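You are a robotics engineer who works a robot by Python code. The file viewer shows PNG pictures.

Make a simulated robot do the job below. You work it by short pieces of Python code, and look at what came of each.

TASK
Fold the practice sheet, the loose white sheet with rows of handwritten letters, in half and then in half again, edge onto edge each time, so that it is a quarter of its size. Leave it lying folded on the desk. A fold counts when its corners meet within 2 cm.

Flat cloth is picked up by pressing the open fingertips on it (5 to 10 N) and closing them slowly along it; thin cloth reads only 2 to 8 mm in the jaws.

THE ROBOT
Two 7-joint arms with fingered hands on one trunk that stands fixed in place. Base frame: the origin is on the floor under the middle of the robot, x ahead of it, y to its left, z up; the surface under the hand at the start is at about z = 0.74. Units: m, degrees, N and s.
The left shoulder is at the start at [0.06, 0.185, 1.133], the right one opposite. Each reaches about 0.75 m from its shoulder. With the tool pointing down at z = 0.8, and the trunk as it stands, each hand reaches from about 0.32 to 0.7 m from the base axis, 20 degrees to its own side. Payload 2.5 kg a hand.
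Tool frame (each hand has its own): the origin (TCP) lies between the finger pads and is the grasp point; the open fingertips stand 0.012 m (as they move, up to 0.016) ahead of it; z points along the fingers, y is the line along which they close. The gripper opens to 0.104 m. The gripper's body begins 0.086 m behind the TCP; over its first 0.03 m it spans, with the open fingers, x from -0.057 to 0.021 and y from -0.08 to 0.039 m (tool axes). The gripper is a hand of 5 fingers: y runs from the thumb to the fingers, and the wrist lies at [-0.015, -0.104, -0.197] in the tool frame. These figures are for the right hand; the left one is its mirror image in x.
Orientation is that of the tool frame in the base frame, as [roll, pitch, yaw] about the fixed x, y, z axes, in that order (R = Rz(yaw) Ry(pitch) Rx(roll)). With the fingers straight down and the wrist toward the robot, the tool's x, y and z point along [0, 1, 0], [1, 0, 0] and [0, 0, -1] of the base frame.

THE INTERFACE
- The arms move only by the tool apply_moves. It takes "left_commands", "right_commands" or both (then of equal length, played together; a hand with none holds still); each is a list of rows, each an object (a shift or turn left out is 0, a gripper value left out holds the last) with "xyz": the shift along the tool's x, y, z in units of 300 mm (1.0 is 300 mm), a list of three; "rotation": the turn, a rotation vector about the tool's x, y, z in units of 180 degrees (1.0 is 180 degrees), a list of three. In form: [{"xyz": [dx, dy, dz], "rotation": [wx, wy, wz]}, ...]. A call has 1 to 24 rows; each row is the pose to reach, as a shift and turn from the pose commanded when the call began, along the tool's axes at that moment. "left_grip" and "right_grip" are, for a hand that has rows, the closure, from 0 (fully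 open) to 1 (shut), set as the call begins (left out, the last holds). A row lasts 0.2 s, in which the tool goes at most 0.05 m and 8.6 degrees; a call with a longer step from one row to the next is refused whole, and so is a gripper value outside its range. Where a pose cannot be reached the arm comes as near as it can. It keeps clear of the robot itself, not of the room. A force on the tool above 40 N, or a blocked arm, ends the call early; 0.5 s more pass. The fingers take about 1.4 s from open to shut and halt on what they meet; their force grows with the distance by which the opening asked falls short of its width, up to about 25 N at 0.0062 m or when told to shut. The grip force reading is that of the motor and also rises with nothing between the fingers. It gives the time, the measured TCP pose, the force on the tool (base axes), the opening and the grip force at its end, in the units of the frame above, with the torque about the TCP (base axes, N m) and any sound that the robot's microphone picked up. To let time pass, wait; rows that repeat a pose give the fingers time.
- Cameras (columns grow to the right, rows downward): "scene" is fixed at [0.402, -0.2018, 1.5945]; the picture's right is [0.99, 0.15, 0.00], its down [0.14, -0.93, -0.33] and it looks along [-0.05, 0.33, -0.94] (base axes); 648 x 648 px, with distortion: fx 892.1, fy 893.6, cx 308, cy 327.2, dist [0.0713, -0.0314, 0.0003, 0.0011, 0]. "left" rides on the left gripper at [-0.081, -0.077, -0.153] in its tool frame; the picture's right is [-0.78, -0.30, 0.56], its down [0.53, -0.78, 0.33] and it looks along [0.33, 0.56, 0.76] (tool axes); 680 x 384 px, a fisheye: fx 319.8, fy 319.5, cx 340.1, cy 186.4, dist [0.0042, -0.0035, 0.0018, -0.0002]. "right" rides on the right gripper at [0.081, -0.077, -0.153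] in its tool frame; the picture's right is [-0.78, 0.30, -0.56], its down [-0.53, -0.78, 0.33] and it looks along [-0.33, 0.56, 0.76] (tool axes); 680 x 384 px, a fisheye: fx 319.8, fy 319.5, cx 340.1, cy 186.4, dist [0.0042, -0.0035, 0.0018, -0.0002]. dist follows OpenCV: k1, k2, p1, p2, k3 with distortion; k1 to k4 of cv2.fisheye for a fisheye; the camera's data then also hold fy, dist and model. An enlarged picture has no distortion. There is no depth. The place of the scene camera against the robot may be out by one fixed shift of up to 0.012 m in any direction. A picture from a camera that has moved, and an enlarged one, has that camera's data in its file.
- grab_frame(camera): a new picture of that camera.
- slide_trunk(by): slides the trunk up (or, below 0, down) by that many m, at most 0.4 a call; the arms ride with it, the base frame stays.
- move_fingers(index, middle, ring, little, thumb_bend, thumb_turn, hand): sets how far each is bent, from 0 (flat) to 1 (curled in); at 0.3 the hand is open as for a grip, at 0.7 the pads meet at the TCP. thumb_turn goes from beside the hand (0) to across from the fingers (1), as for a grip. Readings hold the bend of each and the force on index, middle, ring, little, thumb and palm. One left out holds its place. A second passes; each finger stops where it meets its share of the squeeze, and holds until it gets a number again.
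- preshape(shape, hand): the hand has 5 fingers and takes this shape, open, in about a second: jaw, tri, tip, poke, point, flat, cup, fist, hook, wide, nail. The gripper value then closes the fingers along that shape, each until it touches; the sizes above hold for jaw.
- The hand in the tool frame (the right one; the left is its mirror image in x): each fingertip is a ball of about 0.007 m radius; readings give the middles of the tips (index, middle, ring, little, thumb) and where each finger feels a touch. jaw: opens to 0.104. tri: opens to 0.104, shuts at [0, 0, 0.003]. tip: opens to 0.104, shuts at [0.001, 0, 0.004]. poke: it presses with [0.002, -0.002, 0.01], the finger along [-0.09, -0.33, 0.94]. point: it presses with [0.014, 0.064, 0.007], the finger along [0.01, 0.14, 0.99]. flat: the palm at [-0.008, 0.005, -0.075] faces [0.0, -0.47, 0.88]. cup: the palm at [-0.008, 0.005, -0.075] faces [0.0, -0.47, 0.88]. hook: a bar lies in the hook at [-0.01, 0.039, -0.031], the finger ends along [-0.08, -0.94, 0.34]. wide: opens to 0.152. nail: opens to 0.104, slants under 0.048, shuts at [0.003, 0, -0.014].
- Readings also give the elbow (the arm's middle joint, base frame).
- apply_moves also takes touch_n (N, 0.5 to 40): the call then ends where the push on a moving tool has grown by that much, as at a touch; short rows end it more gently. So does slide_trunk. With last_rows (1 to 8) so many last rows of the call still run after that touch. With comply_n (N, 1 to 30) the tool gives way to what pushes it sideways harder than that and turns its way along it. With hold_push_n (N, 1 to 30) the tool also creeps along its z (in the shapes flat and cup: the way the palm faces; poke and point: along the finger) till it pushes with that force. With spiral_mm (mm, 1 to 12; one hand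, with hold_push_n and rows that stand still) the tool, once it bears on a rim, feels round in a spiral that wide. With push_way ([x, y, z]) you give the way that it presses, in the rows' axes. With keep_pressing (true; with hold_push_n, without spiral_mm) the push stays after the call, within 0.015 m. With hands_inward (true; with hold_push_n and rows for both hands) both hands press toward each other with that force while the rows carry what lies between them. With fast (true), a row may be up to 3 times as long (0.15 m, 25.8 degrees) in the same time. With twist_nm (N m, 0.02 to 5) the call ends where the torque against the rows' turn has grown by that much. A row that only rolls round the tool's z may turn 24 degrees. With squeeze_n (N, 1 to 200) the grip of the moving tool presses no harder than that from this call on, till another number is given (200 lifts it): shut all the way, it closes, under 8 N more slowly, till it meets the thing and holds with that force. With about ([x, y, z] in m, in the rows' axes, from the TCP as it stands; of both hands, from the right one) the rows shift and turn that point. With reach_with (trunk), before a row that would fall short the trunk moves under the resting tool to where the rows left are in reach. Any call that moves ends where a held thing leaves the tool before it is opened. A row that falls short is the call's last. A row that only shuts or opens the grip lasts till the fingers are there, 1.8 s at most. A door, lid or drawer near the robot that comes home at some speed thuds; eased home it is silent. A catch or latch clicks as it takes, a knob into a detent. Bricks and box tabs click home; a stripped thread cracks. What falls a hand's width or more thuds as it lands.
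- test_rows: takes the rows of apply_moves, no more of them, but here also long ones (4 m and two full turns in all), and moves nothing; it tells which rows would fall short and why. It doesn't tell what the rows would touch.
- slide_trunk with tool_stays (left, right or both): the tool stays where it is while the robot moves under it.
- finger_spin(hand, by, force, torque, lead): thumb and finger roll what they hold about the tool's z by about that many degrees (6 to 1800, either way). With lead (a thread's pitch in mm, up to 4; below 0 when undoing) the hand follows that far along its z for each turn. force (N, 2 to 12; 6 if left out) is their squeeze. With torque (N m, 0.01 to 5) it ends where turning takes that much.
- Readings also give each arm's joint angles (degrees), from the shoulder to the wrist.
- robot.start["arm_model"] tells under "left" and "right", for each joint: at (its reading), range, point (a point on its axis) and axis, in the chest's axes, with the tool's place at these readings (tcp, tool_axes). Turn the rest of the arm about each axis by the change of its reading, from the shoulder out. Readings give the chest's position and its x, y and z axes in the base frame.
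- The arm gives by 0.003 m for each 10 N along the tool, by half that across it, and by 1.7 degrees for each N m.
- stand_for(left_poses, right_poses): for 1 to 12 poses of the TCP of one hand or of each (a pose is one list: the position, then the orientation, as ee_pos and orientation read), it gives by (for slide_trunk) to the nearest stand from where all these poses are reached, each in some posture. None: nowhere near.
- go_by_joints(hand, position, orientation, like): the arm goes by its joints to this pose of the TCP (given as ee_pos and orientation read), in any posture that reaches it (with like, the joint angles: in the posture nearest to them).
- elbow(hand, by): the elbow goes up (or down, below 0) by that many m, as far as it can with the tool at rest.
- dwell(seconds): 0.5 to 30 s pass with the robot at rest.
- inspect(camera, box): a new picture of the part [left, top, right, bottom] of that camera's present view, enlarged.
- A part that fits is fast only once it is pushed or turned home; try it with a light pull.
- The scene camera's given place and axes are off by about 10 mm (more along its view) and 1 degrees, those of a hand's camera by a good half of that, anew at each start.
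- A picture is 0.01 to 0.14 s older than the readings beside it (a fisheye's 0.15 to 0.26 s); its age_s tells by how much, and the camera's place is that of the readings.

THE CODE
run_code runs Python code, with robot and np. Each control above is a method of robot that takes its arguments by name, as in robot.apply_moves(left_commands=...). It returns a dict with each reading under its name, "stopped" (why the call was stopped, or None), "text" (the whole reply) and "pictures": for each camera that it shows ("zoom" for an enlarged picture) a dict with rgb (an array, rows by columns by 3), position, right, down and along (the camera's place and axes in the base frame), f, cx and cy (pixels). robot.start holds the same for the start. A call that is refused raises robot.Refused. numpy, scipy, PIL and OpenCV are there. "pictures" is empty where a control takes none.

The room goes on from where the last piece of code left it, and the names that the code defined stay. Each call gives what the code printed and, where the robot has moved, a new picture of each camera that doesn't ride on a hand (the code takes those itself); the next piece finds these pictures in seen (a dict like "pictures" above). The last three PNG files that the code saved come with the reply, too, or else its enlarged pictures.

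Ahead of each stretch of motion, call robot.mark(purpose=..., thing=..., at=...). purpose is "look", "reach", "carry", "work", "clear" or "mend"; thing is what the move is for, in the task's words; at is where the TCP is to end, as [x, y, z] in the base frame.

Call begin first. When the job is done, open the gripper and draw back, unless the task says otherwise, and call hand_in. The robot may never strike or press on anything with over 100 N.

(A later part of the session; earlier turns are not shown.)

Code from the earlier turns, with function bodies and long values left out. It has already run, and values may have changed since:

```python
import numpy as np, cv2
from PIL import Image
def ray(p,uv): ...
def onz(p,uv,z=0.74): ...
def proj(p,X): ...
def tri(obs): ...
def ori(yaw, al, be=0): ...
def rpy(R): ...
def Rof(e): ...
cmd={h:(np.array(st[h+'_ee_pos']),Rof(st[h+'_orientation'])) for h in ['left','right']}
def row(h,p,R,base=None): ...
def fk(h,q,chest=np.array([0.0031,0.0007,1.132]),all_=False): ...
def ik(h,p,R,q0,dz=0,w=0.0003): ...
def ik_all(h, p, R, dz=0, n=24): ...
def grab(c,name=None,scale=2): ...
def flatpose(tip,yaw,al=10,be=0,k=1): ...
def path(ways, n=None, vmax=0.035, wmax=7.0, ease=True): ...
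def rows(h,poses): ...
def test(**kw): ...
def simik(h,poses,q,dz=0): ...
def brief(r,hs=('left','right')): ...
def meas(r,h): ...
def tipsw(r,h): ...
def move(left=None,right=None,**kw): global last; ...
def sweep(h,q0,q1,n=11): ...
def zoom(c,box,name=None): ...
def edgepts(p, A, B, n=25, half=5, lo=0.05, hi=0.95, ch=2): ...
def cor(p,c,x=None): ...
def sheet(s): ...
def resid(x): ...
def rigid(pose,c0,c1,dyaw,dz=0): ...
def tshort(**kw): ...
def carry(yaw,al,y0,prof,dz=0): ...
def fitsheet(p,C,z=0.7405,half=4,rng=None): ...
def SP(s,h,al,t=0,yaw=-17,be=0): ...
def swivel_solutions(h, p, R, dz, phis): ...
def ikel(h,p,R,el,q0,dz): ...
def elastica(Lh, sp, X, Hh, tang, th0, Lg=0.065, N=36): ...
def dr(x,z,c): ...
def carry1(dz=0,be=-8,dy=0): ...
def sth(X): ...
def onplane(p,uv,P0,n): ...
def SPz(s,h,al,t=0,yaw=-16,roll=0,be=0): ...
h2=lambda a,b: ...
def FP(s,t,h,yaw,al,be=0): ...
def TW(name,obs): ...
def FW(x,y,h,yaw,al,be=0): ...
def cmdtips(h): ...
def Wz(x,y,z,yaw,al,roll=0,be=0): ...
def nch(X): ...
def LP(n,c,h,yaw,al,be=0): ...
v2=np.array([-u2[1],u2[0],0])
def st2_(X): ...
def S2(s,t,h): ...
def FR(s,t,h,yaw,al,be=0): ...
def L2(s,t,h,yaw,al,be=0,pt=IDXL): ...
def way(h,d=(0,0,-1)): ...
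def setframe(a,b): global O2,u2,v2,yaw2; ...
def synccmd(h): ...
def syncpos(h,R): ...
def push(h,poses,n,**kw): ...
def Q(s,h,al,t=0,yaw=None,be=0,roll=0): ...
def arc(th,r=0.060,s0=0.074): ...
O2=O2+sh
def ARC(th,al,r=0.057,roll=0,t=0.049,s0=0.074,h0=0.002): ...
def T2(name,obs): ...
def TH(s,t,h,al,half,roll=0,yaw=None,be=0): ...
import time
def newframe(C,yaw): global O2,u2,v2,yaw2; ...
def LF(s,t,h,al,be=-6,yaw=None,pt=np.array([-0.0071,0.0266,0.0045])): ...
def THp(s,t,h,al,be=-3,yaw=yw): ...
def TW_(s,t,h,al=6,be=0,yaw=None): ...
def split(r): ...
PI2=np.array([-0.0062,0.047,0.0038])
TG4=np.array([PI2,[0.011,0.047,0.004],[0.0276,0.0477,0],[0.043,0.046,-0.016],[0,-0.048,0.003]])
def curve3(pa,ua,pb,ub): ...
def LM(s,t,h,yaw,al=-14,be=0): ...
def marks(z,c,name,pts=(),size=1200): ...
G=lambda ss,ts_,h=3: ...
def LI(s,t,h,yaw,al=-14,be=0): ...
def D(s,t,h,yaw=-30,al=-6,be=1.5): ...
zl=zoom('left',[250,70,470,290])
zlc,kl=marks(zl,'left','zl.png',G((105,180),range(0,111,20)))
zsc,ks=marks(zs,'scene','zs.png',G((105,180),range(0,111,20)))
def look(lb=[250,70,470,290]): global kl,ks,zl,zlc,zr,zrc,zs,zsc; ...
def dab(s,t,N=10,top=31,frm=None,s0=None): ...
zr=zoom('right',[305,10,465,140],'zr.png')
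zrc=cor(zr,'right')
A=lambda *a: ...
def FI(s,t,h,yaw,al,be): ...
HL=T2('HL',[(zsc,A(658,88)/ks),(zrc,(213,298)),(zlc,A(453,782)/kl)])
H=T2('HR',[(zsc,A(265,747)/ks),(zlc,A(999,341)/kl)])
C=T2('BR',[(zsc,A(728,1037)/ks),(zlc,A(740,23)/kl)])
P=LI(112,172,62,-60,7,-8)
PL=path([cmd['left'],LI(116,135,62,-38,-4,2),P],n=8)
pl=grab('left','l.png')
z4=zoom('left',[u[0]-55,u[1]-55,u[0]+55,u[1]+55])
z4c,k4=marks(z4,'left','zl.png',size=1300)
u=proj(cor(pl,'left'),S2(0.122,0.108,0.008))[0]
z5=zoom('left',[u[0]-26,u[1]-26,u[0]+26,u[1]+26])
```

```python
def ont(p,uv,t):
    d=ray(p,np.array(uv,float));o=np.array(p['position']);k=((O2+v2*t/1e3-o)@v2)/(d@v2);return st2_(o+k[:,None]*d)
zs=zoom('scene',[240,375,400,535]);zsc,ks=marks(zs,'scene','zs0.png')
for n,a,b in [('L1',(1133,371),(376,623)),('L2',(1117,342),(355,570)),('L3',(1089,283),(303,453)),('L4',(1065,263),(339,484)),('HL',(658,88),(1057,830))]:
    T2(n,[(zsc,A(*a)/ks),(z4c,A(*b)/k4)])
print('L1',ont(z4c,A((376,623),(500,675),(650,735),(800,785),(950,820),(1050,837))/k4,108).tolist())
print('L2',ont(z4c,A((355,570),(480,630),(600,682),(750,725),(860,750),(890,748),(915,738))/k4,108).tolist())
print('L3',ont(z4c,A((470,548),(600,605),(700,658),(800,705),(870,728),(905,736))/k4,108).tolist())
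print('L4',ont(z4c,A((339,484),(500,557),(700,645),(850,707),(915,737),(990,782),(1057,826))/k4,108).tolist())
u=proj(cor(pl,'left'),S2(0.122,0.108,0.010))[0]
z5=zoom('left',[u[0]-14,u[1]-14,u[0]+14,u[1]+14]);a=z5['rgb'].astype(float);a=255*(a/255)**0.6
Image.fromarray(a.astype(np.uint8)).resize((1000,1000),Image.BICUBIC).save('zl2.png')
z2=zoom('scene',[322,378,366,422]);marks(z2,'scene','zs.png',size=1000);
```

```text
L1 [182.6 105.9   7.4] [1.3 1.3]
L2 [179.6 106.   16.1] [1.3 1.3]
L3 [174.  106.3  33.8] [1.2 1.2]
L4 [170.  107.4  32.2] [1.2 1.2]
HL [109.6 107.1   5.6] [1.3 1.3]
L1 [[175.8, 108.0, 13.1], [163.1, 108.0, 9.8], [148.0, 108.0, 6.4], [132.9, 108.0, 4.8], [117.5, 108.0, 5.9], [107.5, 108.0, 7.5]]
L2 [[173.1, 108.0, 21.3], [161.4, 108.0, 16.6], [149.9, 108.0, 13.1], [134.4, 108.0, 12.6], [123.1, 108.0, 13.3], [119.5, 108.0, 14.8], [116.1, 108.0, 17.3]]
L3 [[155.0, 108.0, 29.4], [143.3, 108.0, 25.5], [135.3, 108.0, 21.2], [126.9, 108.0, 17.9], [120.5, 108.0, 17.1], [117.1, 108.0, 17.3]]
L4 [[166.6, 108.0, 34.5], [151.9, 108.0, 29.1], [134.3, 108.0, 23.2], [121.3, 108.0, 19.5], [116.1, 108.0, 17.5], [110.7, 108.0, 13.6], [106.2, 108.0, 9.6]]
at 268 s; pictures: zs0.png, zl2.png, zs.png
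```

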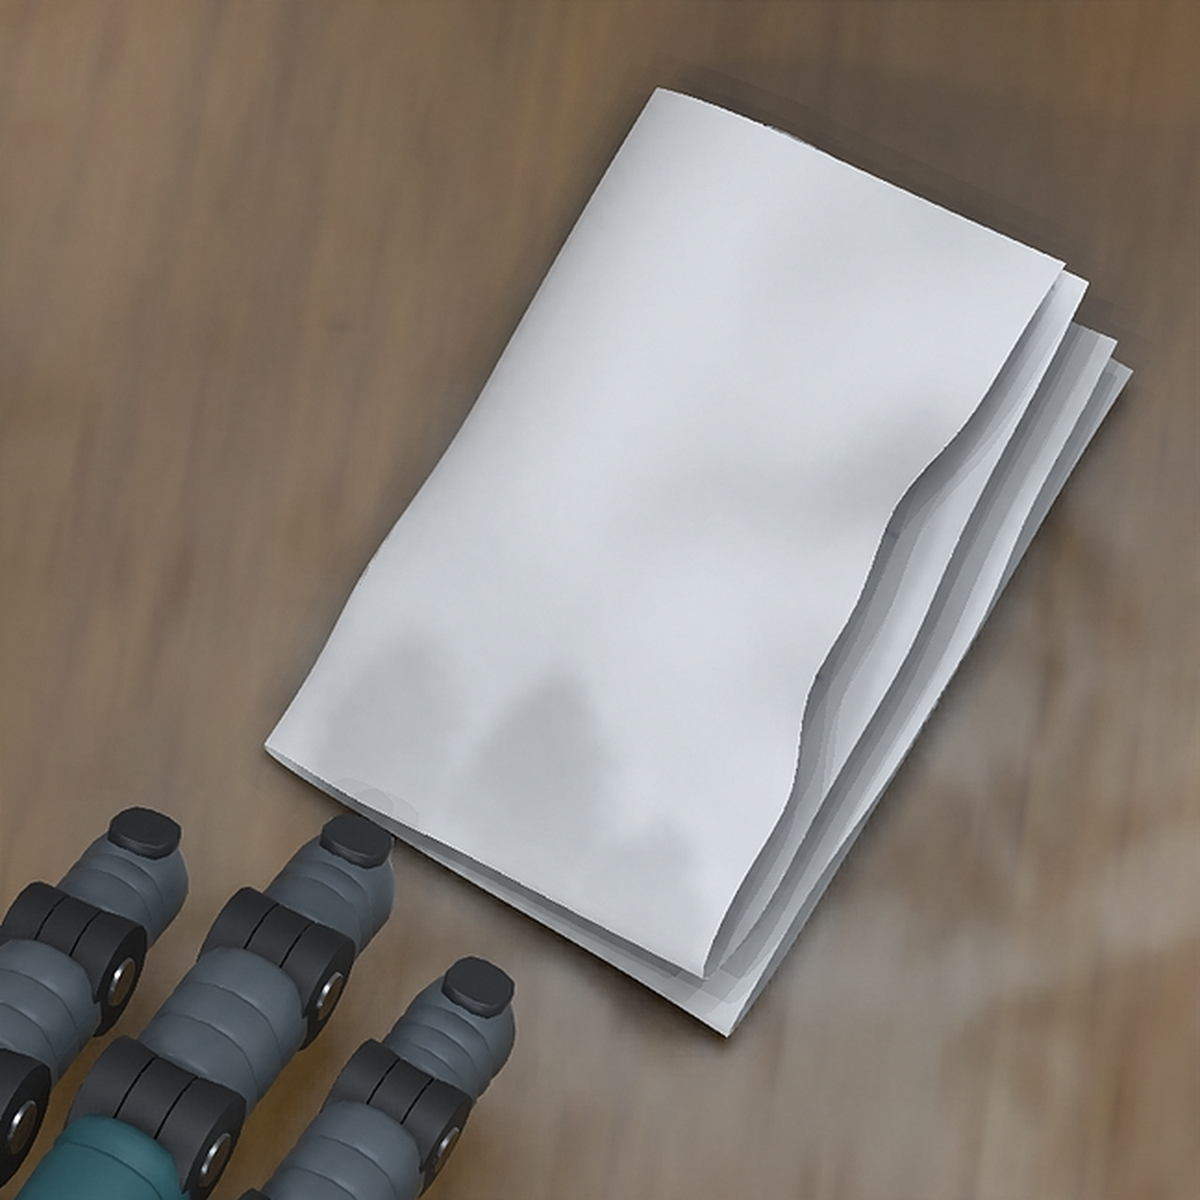

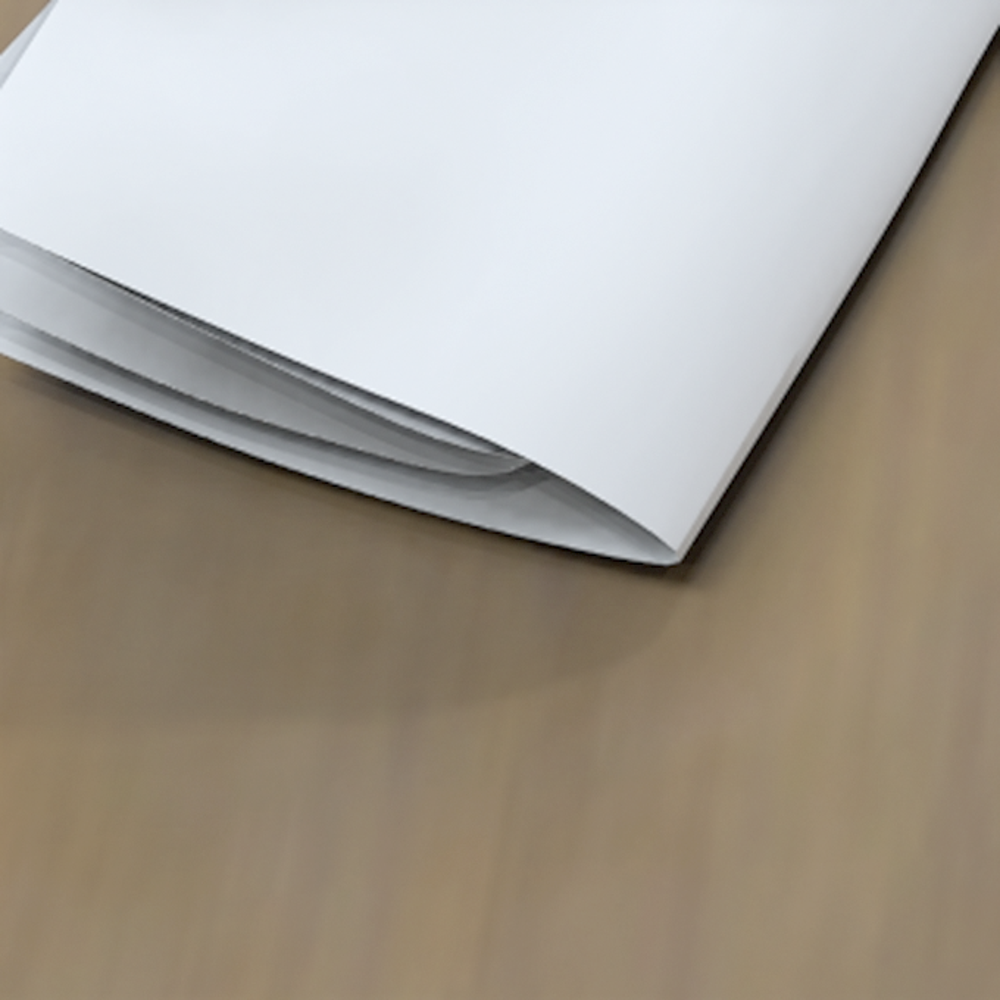

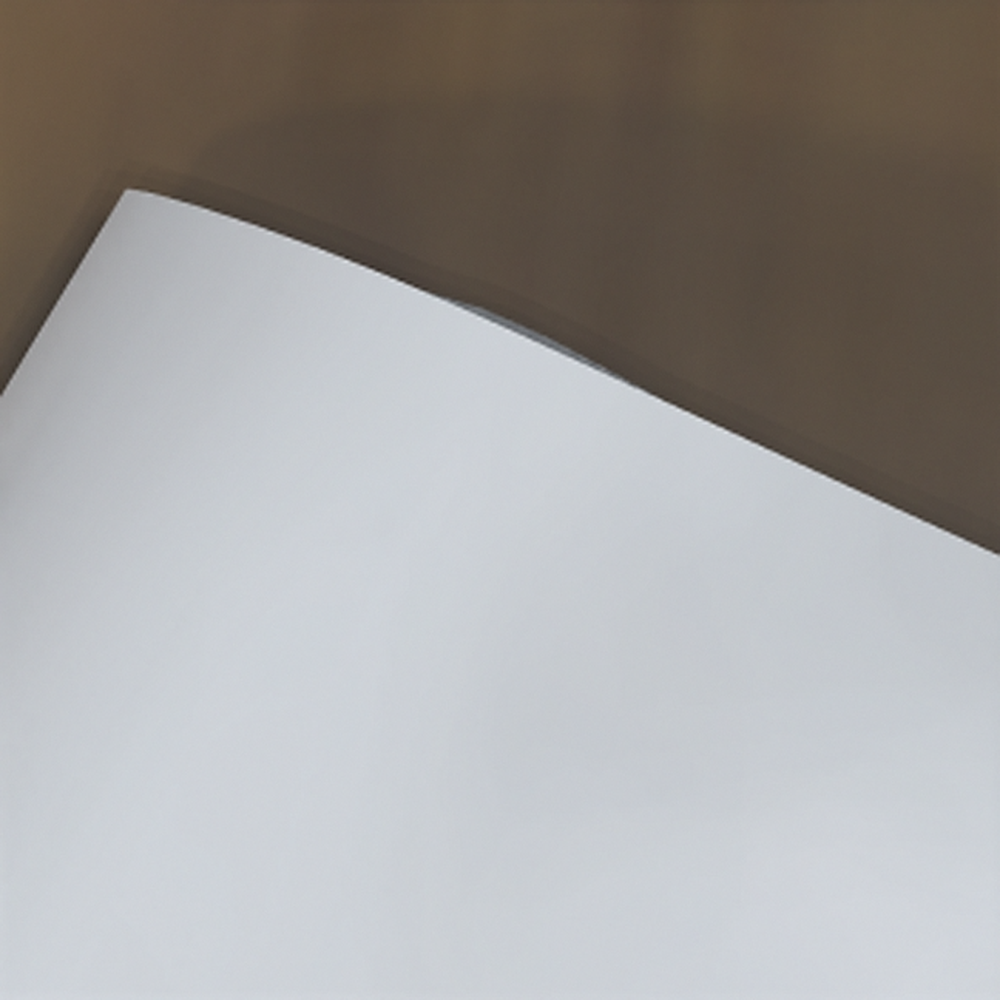

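```python
newframe(C,yaw2);print(st2_(np.array([H,HL])))
WR=[cmd['right'],FI(114,-4,38,72,5,-7),FI(116,4,22,72,4,-7.5),FI(117.5,4,7,72,4,-7.5)]
PR=path(WR,n=13)
WL=[cmd['left'],LI(116,125,60,-40,-3,2),LI(117,62,46,-26,-6,6),LI(118,30,32,yaw2,-6,8),LI(118.5,27,22,yaw2,-6,8)]
PL=path(WL,n=13)
ts=tshort(left=PL,right=PR);print(ts,[np.round(p+R@TG4[4],3).tolist() for p,R in PL[:7]])
if ts.startswith('every'):
    robot.mark(purpose='work',thing='second fold of the practice sheet',at=[float(x) for x in PL[-1][0]])
    r=move(left=PL,right=PR)
    r=push('right',[WR[-1]]*8,17,keep_pressing=True)
    time.sleep(0.4)
    print(st2_(tipsw(r,'right')),st2_(tipsw(r,'left'))[:2])
    look()
```

```text
[[109.8   0.7   1.6]
 [107.8 101.9   4.6]]
every row is in reach [[0.344, 0.18, 0.793], [0.34, 0.175, 0.796], [0.335, 0.167, 0.799], [0.329, 0.157, 0.801], [0.322, 0.145, 0.803], [0.315, 0.131, 0.805], [0.306, 0.114, 0.805]]
t 271.3 stopped None
left [0.3045, -0.0093, 0.7735] [-173.1, -7.9, 66.9] F [0.2, 0.6, 0.3] T [-0.01, -0.02, -0.01] w 0.0818 g 0.0 ff [0.0, 0.0, 0.1, 0.0, 0.0, 0.0] q [62.7, 16.0, -116.2, 113.9, 19.5, -81.1, 92.0]
right [0.3191, -0.1489, 0.7174] [175.4, 7.8, 162.0] F [0.6, 0.3, 1.9] T [0.21, -0.04, 0.03] w 0.039 g 0.1 ff [0.0, 0.1, 0.0, 0.1, 0.1, 0.0] q [-4.8, 45.7, -31.0, 101.0, -109.7, 40.2, 116.1]
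["left joints allow a turn about the tool's z of: [60.0, -100.0]", "right joints allow a turn about the tool's z of: [60.0, -170.0]", 'chest position: [0.0037, -0.0, 1.1949]']
t 273.3 stopped None
left [0.3041, -0.0095, 0.7737] [-173.4, -7.8, 66.9] F [0.0, -0.7, 0.8] T [0.0, 0.01, -0.01] w 0.0818 g 0.3 ff [0.0, 0.1, 0.0, 0.0, 0.0, 0.0] q [62.7, 16.1, -116.2, 113.7, 19.5, -80.8, 91.9]
right [0.3242, -0.1458, 0.707] [172.9, 8.2, 161.4] F [-2.2, -1.7, 14.3] T [1.47, -0.48, 0.16] w 0.0405 g 0.0 ff [0.1, 0.0, 0.1, 0.0, 0.0, 0.0] q [-4.6, 44.0, -31.3, 96.7, -104.2, 38.0, 108.9]
["right joints allow a turn about the tool's z of: [60.0, -150.0]", 'chest position: [0.0018, -0.0026, 1.1948]']
[[119.   10.3   8.7]
 [141.   22.    9.1]
 [163.4  12.2   9.2]
 [186.  -12.3  21.5]
 [ 92.6 -38.1  15. ]] [[117.7  27.9  24.4]
 [118.5  44.8  26.9]]
at 273 s; pictures: scene, zl.png, zr.png, zs.png
```

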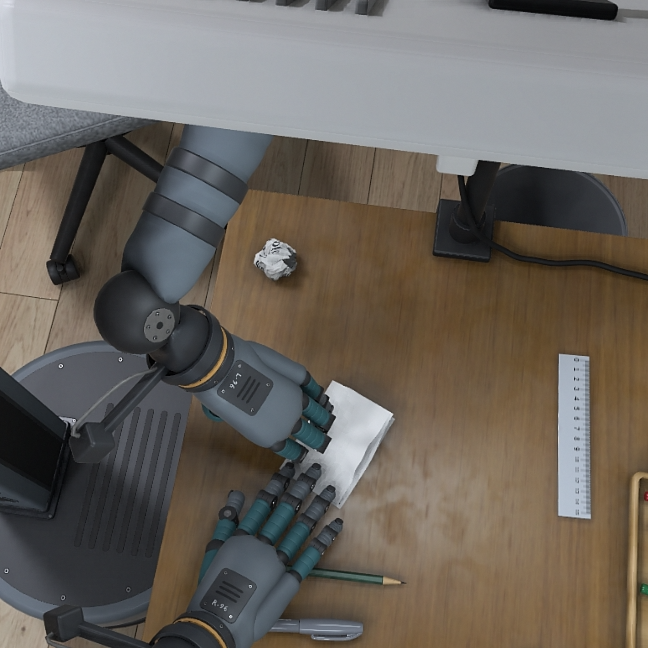

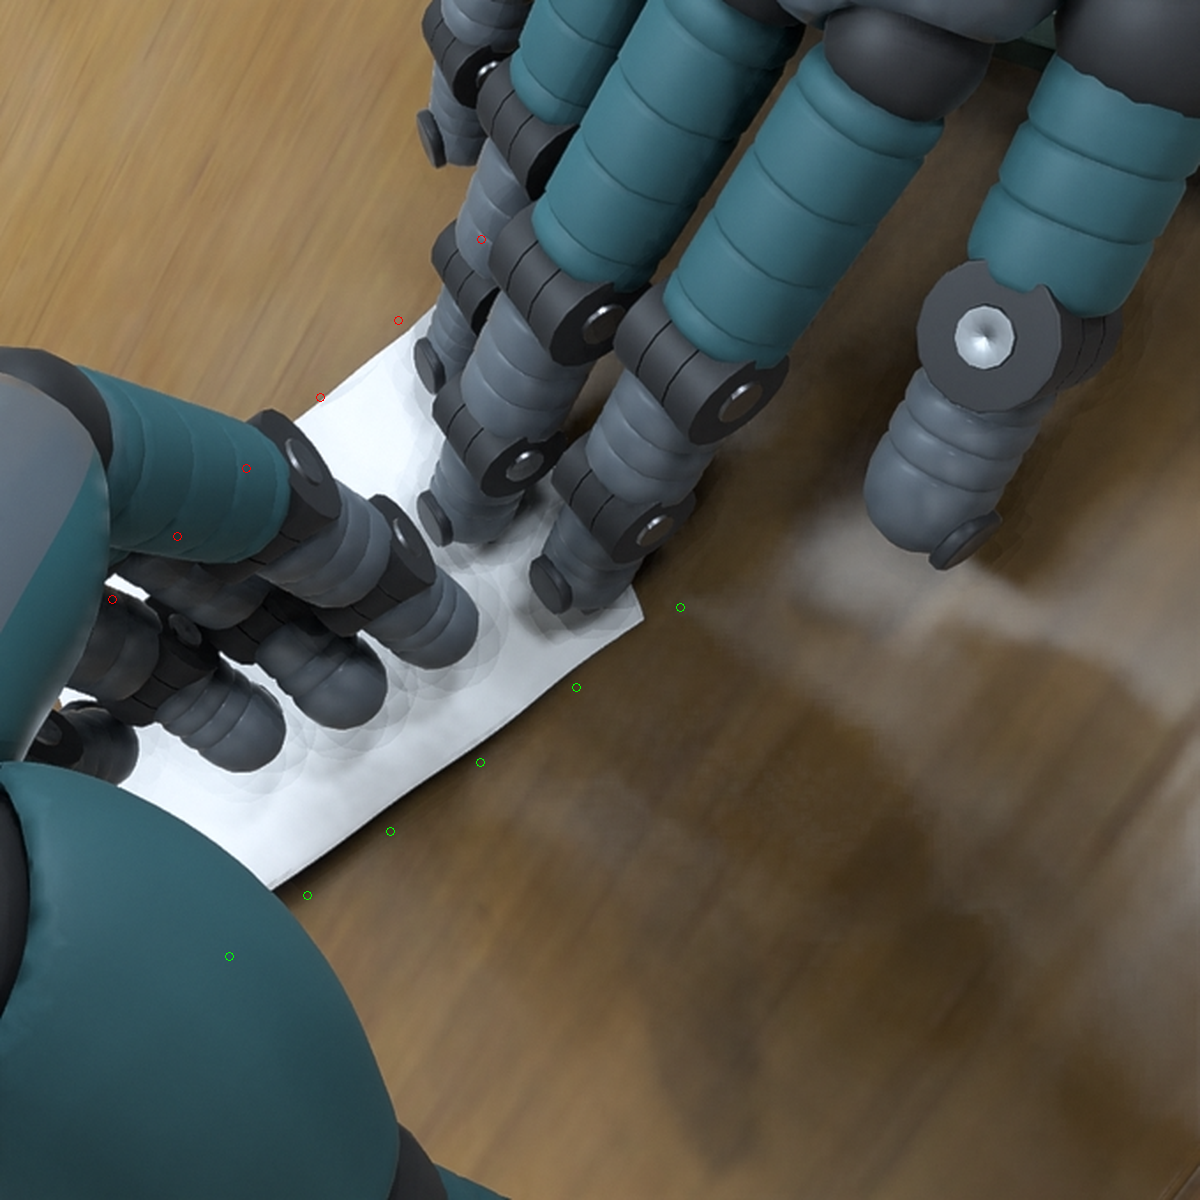

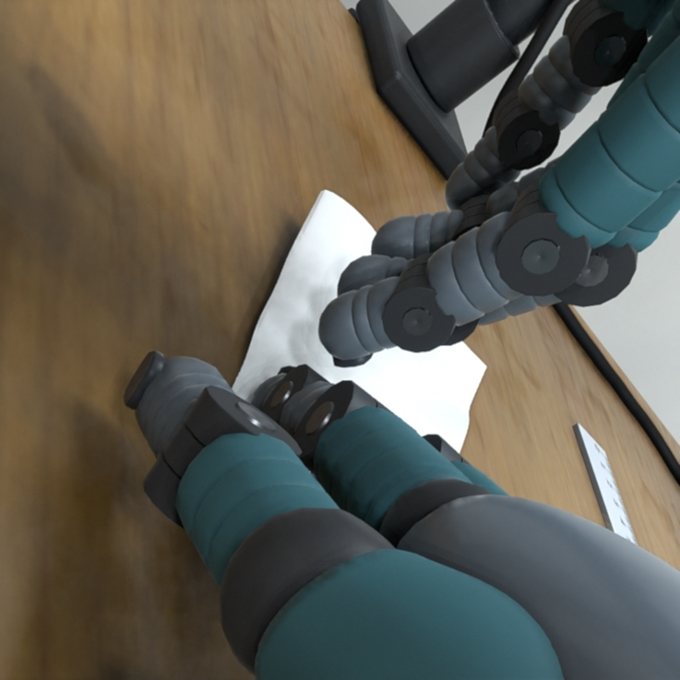

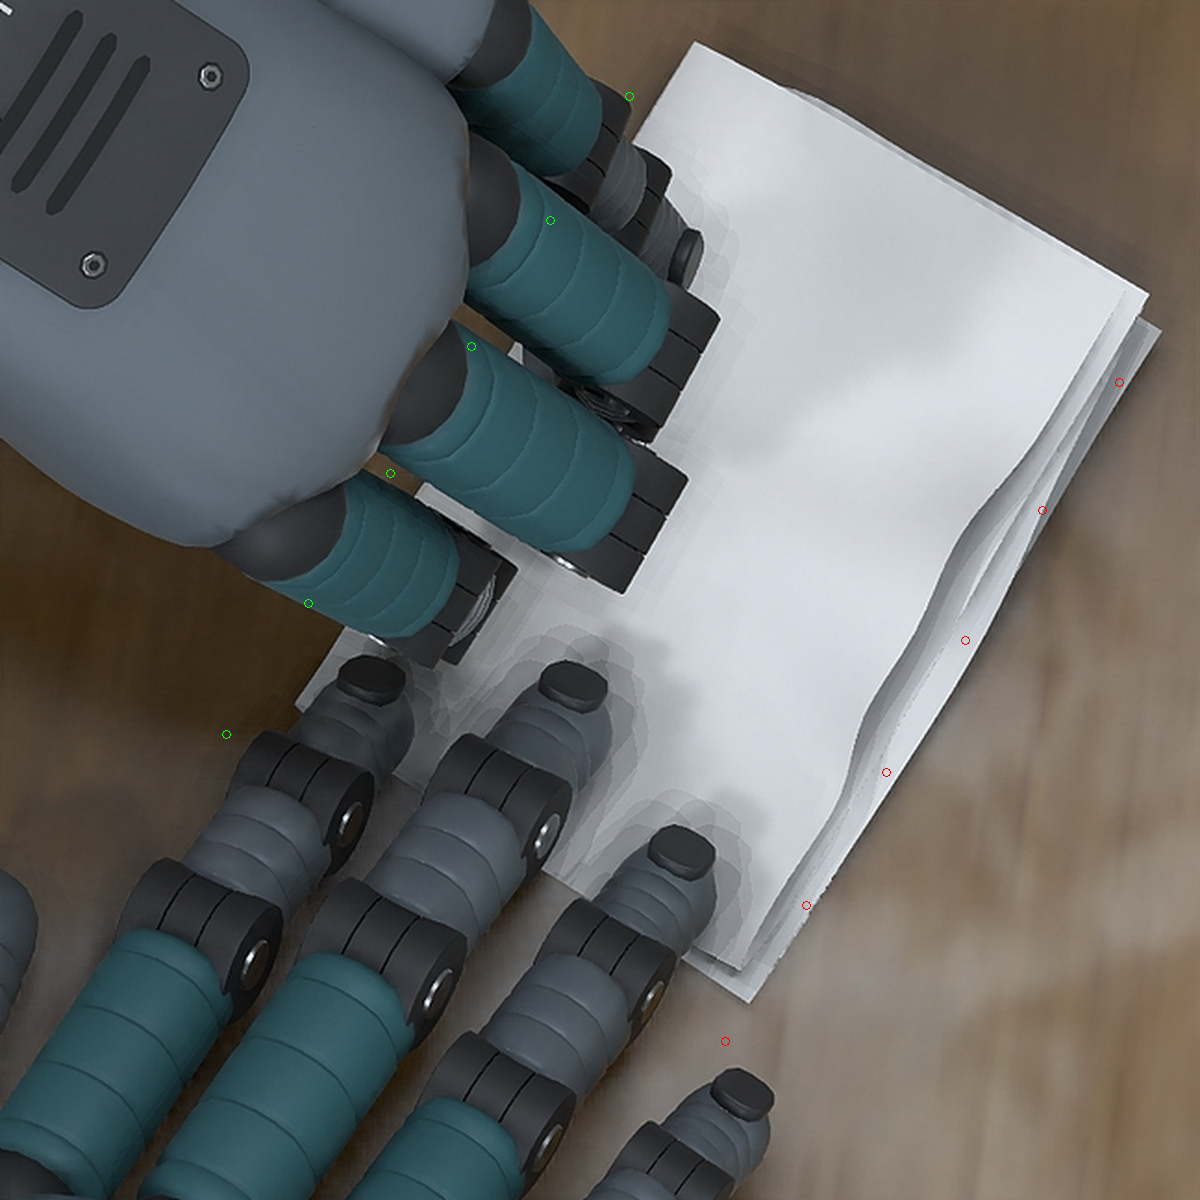

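```python
P0=LI(118,29,5,yaw2,-6,8)
robot.mark(purpose='work',thing='second fold of the practice sheet',at=[float(x) for x in LI(118,106,6,yaw2,-6,8)[0]])
r=move(left=path([cmd['left'],P0],n=3,ease=False))
r=push('left',[P0]*3,15)
print(st2_(tipsw(r,'left'))[:2])
c=st2_(cmd['left'][0]+cmd['left'][1]@PI2)[0];print(c)
P1=LI(116.5,74,c[2],yaw2,-6,8)
r=push('left',path([cmd['left'],P1],n=10,ease=False),15)
time.sleep(0.3)
print(st2_(tipsw(r,'left'))[:2],st2_(tipsw(r,'right'))[:3])
look()
```

```text
t 274.3 stopped None
left [0.3043, -0.0095, 0.7566] [-174.2, -7.7, 66.9] F [0.8, 0.8, 7.3] T [-0.16, -0.33, 0.02] w 0.0811 g 0.0 ff [0.1, 0.0, 0.0, 0.1, 0.0, 0.0] q [61.3, 15.7, -118.1, 110.7, 16.6, -78.3, 93.2]
right [0.324, -0.1461, 0.7045] [172.6, 8.2, 161.4] F [-1.8, -2.6, 15.0] T [1.6, -0.53, 0.14] w 0.0408 g 0.0 ff [0.1, 0.0, 0.0, 0.0, 0.1, 0.0] q [-4.6, 43.5, -31.4, 95.5, -103.0, 37.4, 107.1]
["left joints allow a turn about the tool's z of: [60.0, -100.0]", 'chest position: [0.0003, -0.0013, 1.1974]']
t 275.1 stopped None
left [0.3073, -0.0085, 0.7571] [-174.8, -7.6, 67.3] F [-1.1, 2.6, 13.1] T [-0.31, -0.58, 0.05] w 0.0808 g 0.0 ff [0.1, 0.1, 0.0, 0.0, 0.0, 0.0] q [60.8, 15.7, -118.3, 110.6, 15.5, -78.5, 93.7]
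right [0.3238, -0.1462, 0.7042] [172.4, 8.3, 161.2] F [-1.1, -3.1, 15.6] T [1.62, -0.52, 0.11] w 0.0406 g 0.0 ff [0.0, 0.0, 0.0, 0.0, 0.0, 0.0] q [-4.7, 43.5, -31.4, 95.4, -102.7, 37.3, 106.8]
["left joints allow a turn about the tool's z of: [60.0, -100.0]", 'chest position: [0.0008, -0.0012, 1.1959]']
[[120.5  31.1   9.2]
 [121.2  47.1  11.4]]
[117.9  29.7   1.4]
t 277.7 stopped None
left [0.3192, 0.0233, 0.7555] [-175.3, -6.5, 65.6] F [-3.7, -10.3, 14.1] T [-0.52, -0.57, -0.52] w 0.0809 g 0.1 ff [0.0, 0.0, 0.1, 0.0, 0.0, 0.0] q [62.7, 24.3, -119.4, 113.5, 12.6, -71.3, 91.2]
right [0.3249, -0.1425, 0.7021] [172.4, 8.4, 161.0] F [1.3, 2.7, 15.2] T [1.41, -0.51, -0.12] w 0.0415 g 0.0 ff [0.0, 0.0, 0.0, 0.0, 0.1, 0.0] q [-4.4, 42.6, -31.7, 95.0, -104.0, 37.1, 107.7]
["left joints allow a turn about the tool's z of: [60.0, -110.0]", 'chest position: [-0.0007, -0.0029, 1.1956]']
[[121.9  63.1   7.9]
 [120.   80.3  10.1]] [[119.4  14.9   6.9]
 [141.3  26.7   8.4]
 [162.8  14.9   7.5]]
at 278 s; pictures: scene, zl.png, zr.png, zs.png
```

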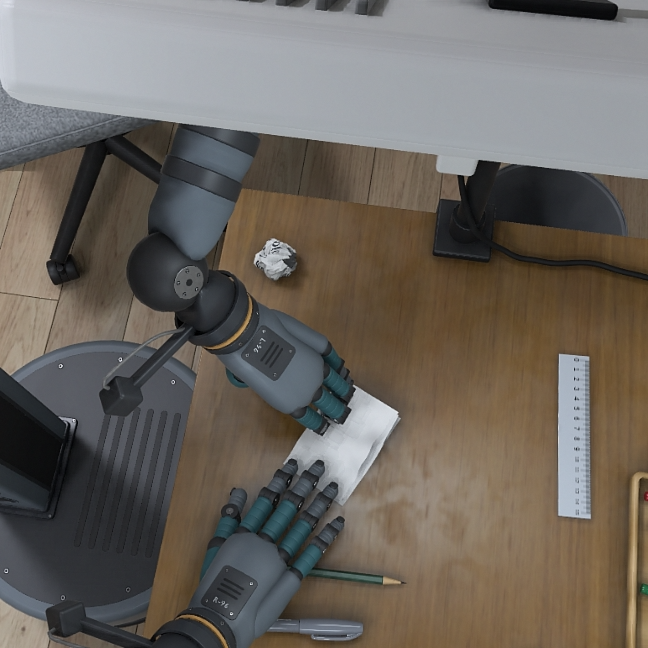

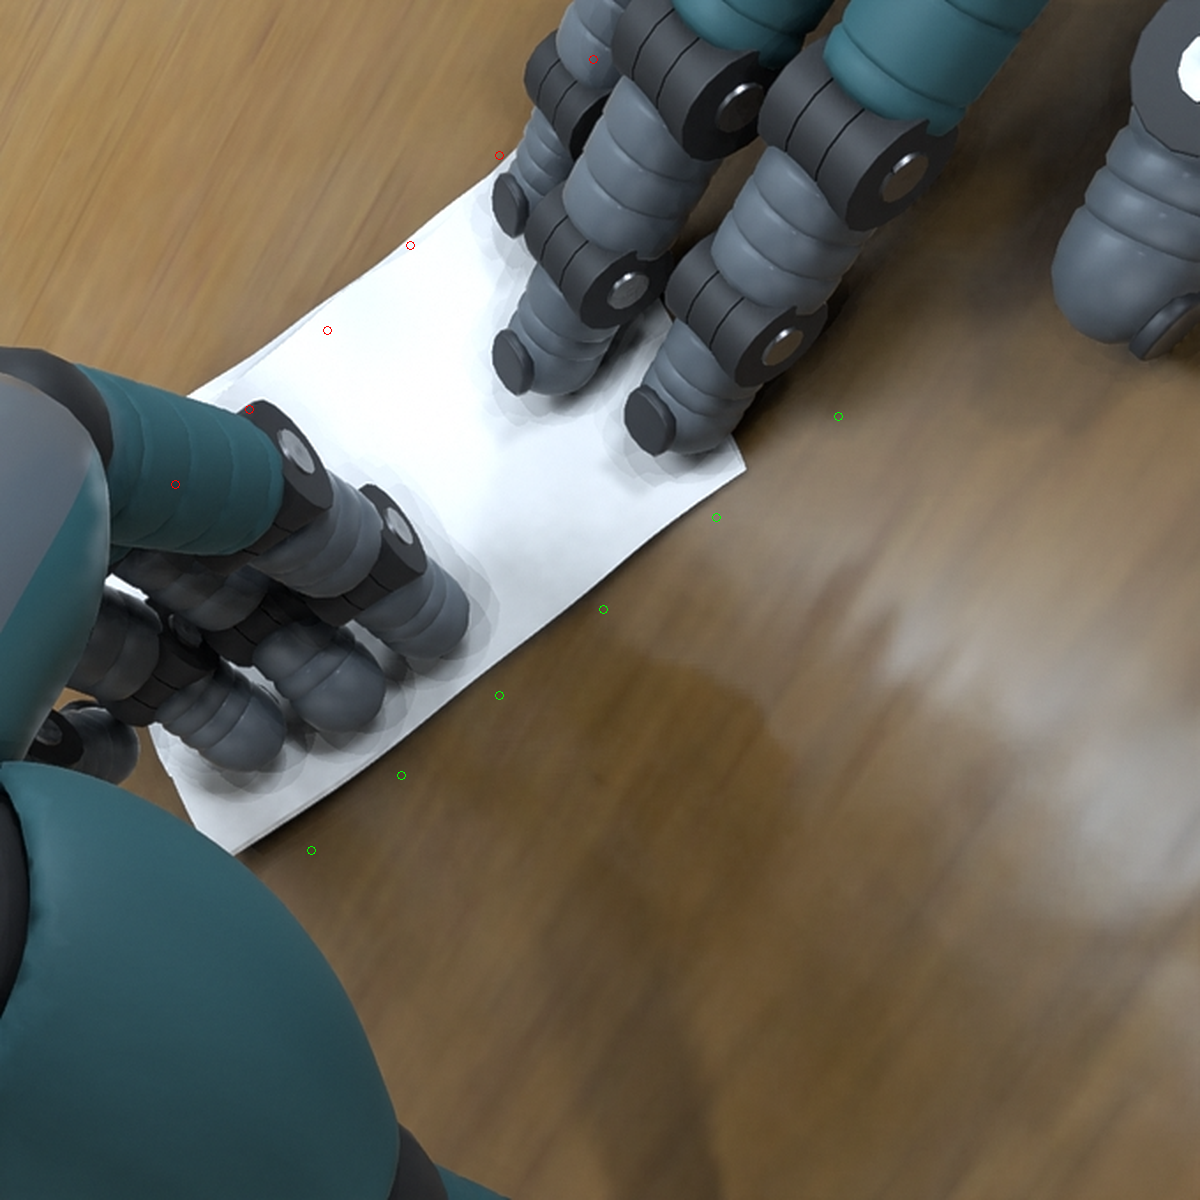

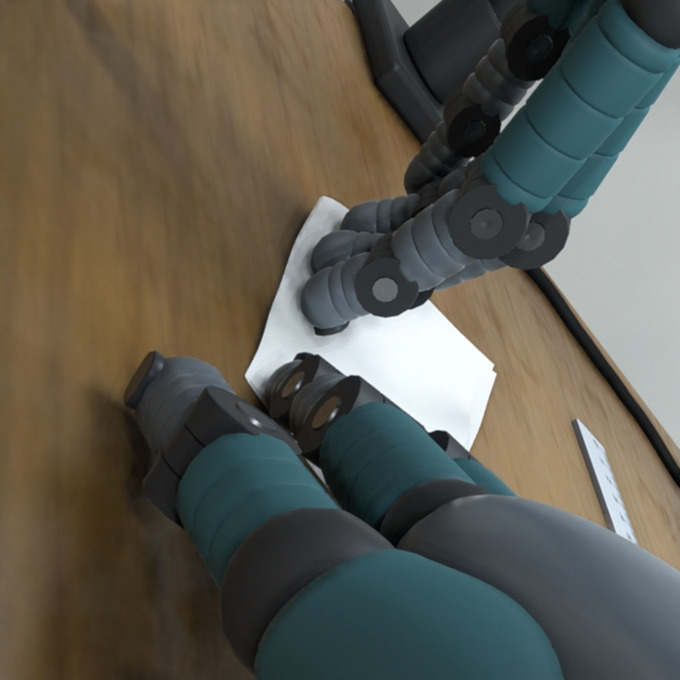

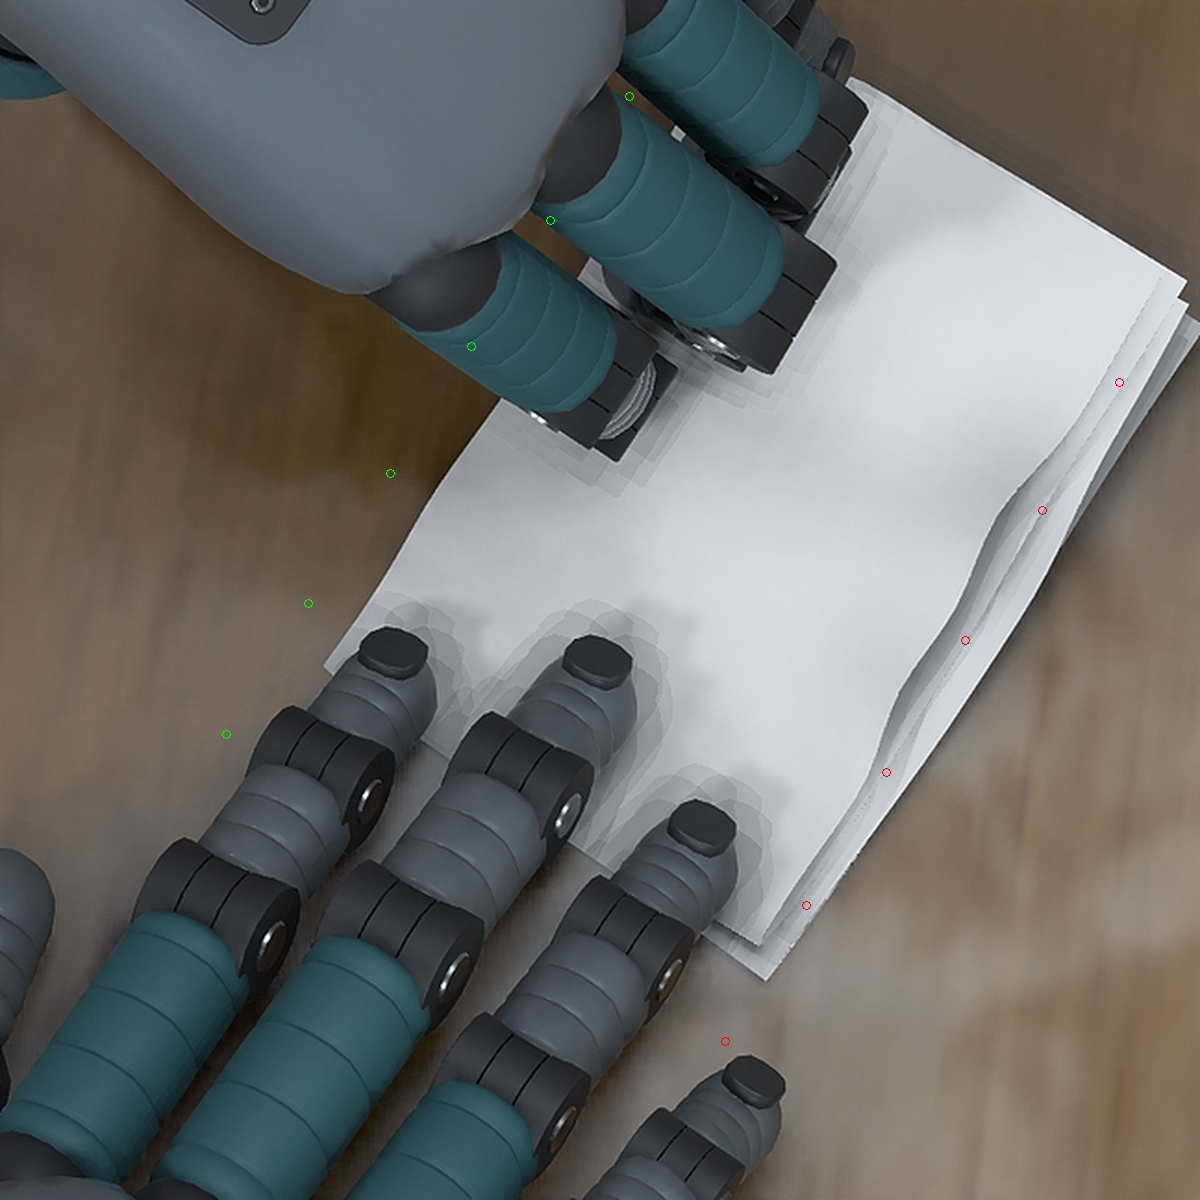

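```python
c=st2_(cmd['left'][0]+cmd['left'][1]@PI2)[0];print(c)
P1=LI(117.5,120,c[2],yaw2,-6,8)
r=push('left',path([cmd['left'],P1],n=10,ease=False)+[P1],15)
time.sleep(0.3)
print(st2_(tipsw(r,'left'))[:2],st2_(tipsw(r,'right'))[:3])
def look(lb=[250,70,470,290],sb=[250,365,410,525]):
    global zl,zr,zs,zlc,zrc,zsc,kl,ks
    zl=zoom('left',lb);zlc,kl=marks(zl,'left','zl.png',G((105,180),range(0,111,20)))
    zr=zoom('right',[315,20,495,165],'zr.png');zrc=cor(zr,'right');zs=zoom('scene',sb);zsc,ks=marks(zs,'scene','zs.png',G((105,180),range(0,111,20)))
look()
```

```text
[117.   74.1  -2. ]
t 280.4 stopped None
left [0.3375, 0.0653, 0.7568] [-175.3, -6.1, 65.1] F [-4.3, -13.5, 15.1] T [-0.6, -0.54, -0.67] w 0.0809 g 0.0 ff [0.1, 0.0, 0.1, 0.0, 0.0, 0.1] q [65.0, 33.1, -120.2, 114.6, 11.5, -63.8, 87.8]
right [0.3239, -0.1409, 0.7016] [172.4, 8.4, 161.0] F [2.6, 7.7, 16.4] T [1.25, -0.47, -0.15] w 0.0422 g 0.0 ff [0.1, 0.0, 0.0, 0.0, 0.0, 0.0] q [-4.2, 42.2, -31.8, 94.7, -104.1, 37.0, 107.5]
["left joints allow a turn about the tool's z of: [50.0, -120.0]", 'chest position: [-0.0009, -0.0024, 1.1956]']
[[119.4 108.2   9.5]
 [121.3 125.2  10.9]] [[118.2  15.8   8.7]
 [139.1  28.    8.8]
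 [161.4  17.7   7.3]]
at 280 s; pictures: scene, zl.png, zr.png, zs.png
```

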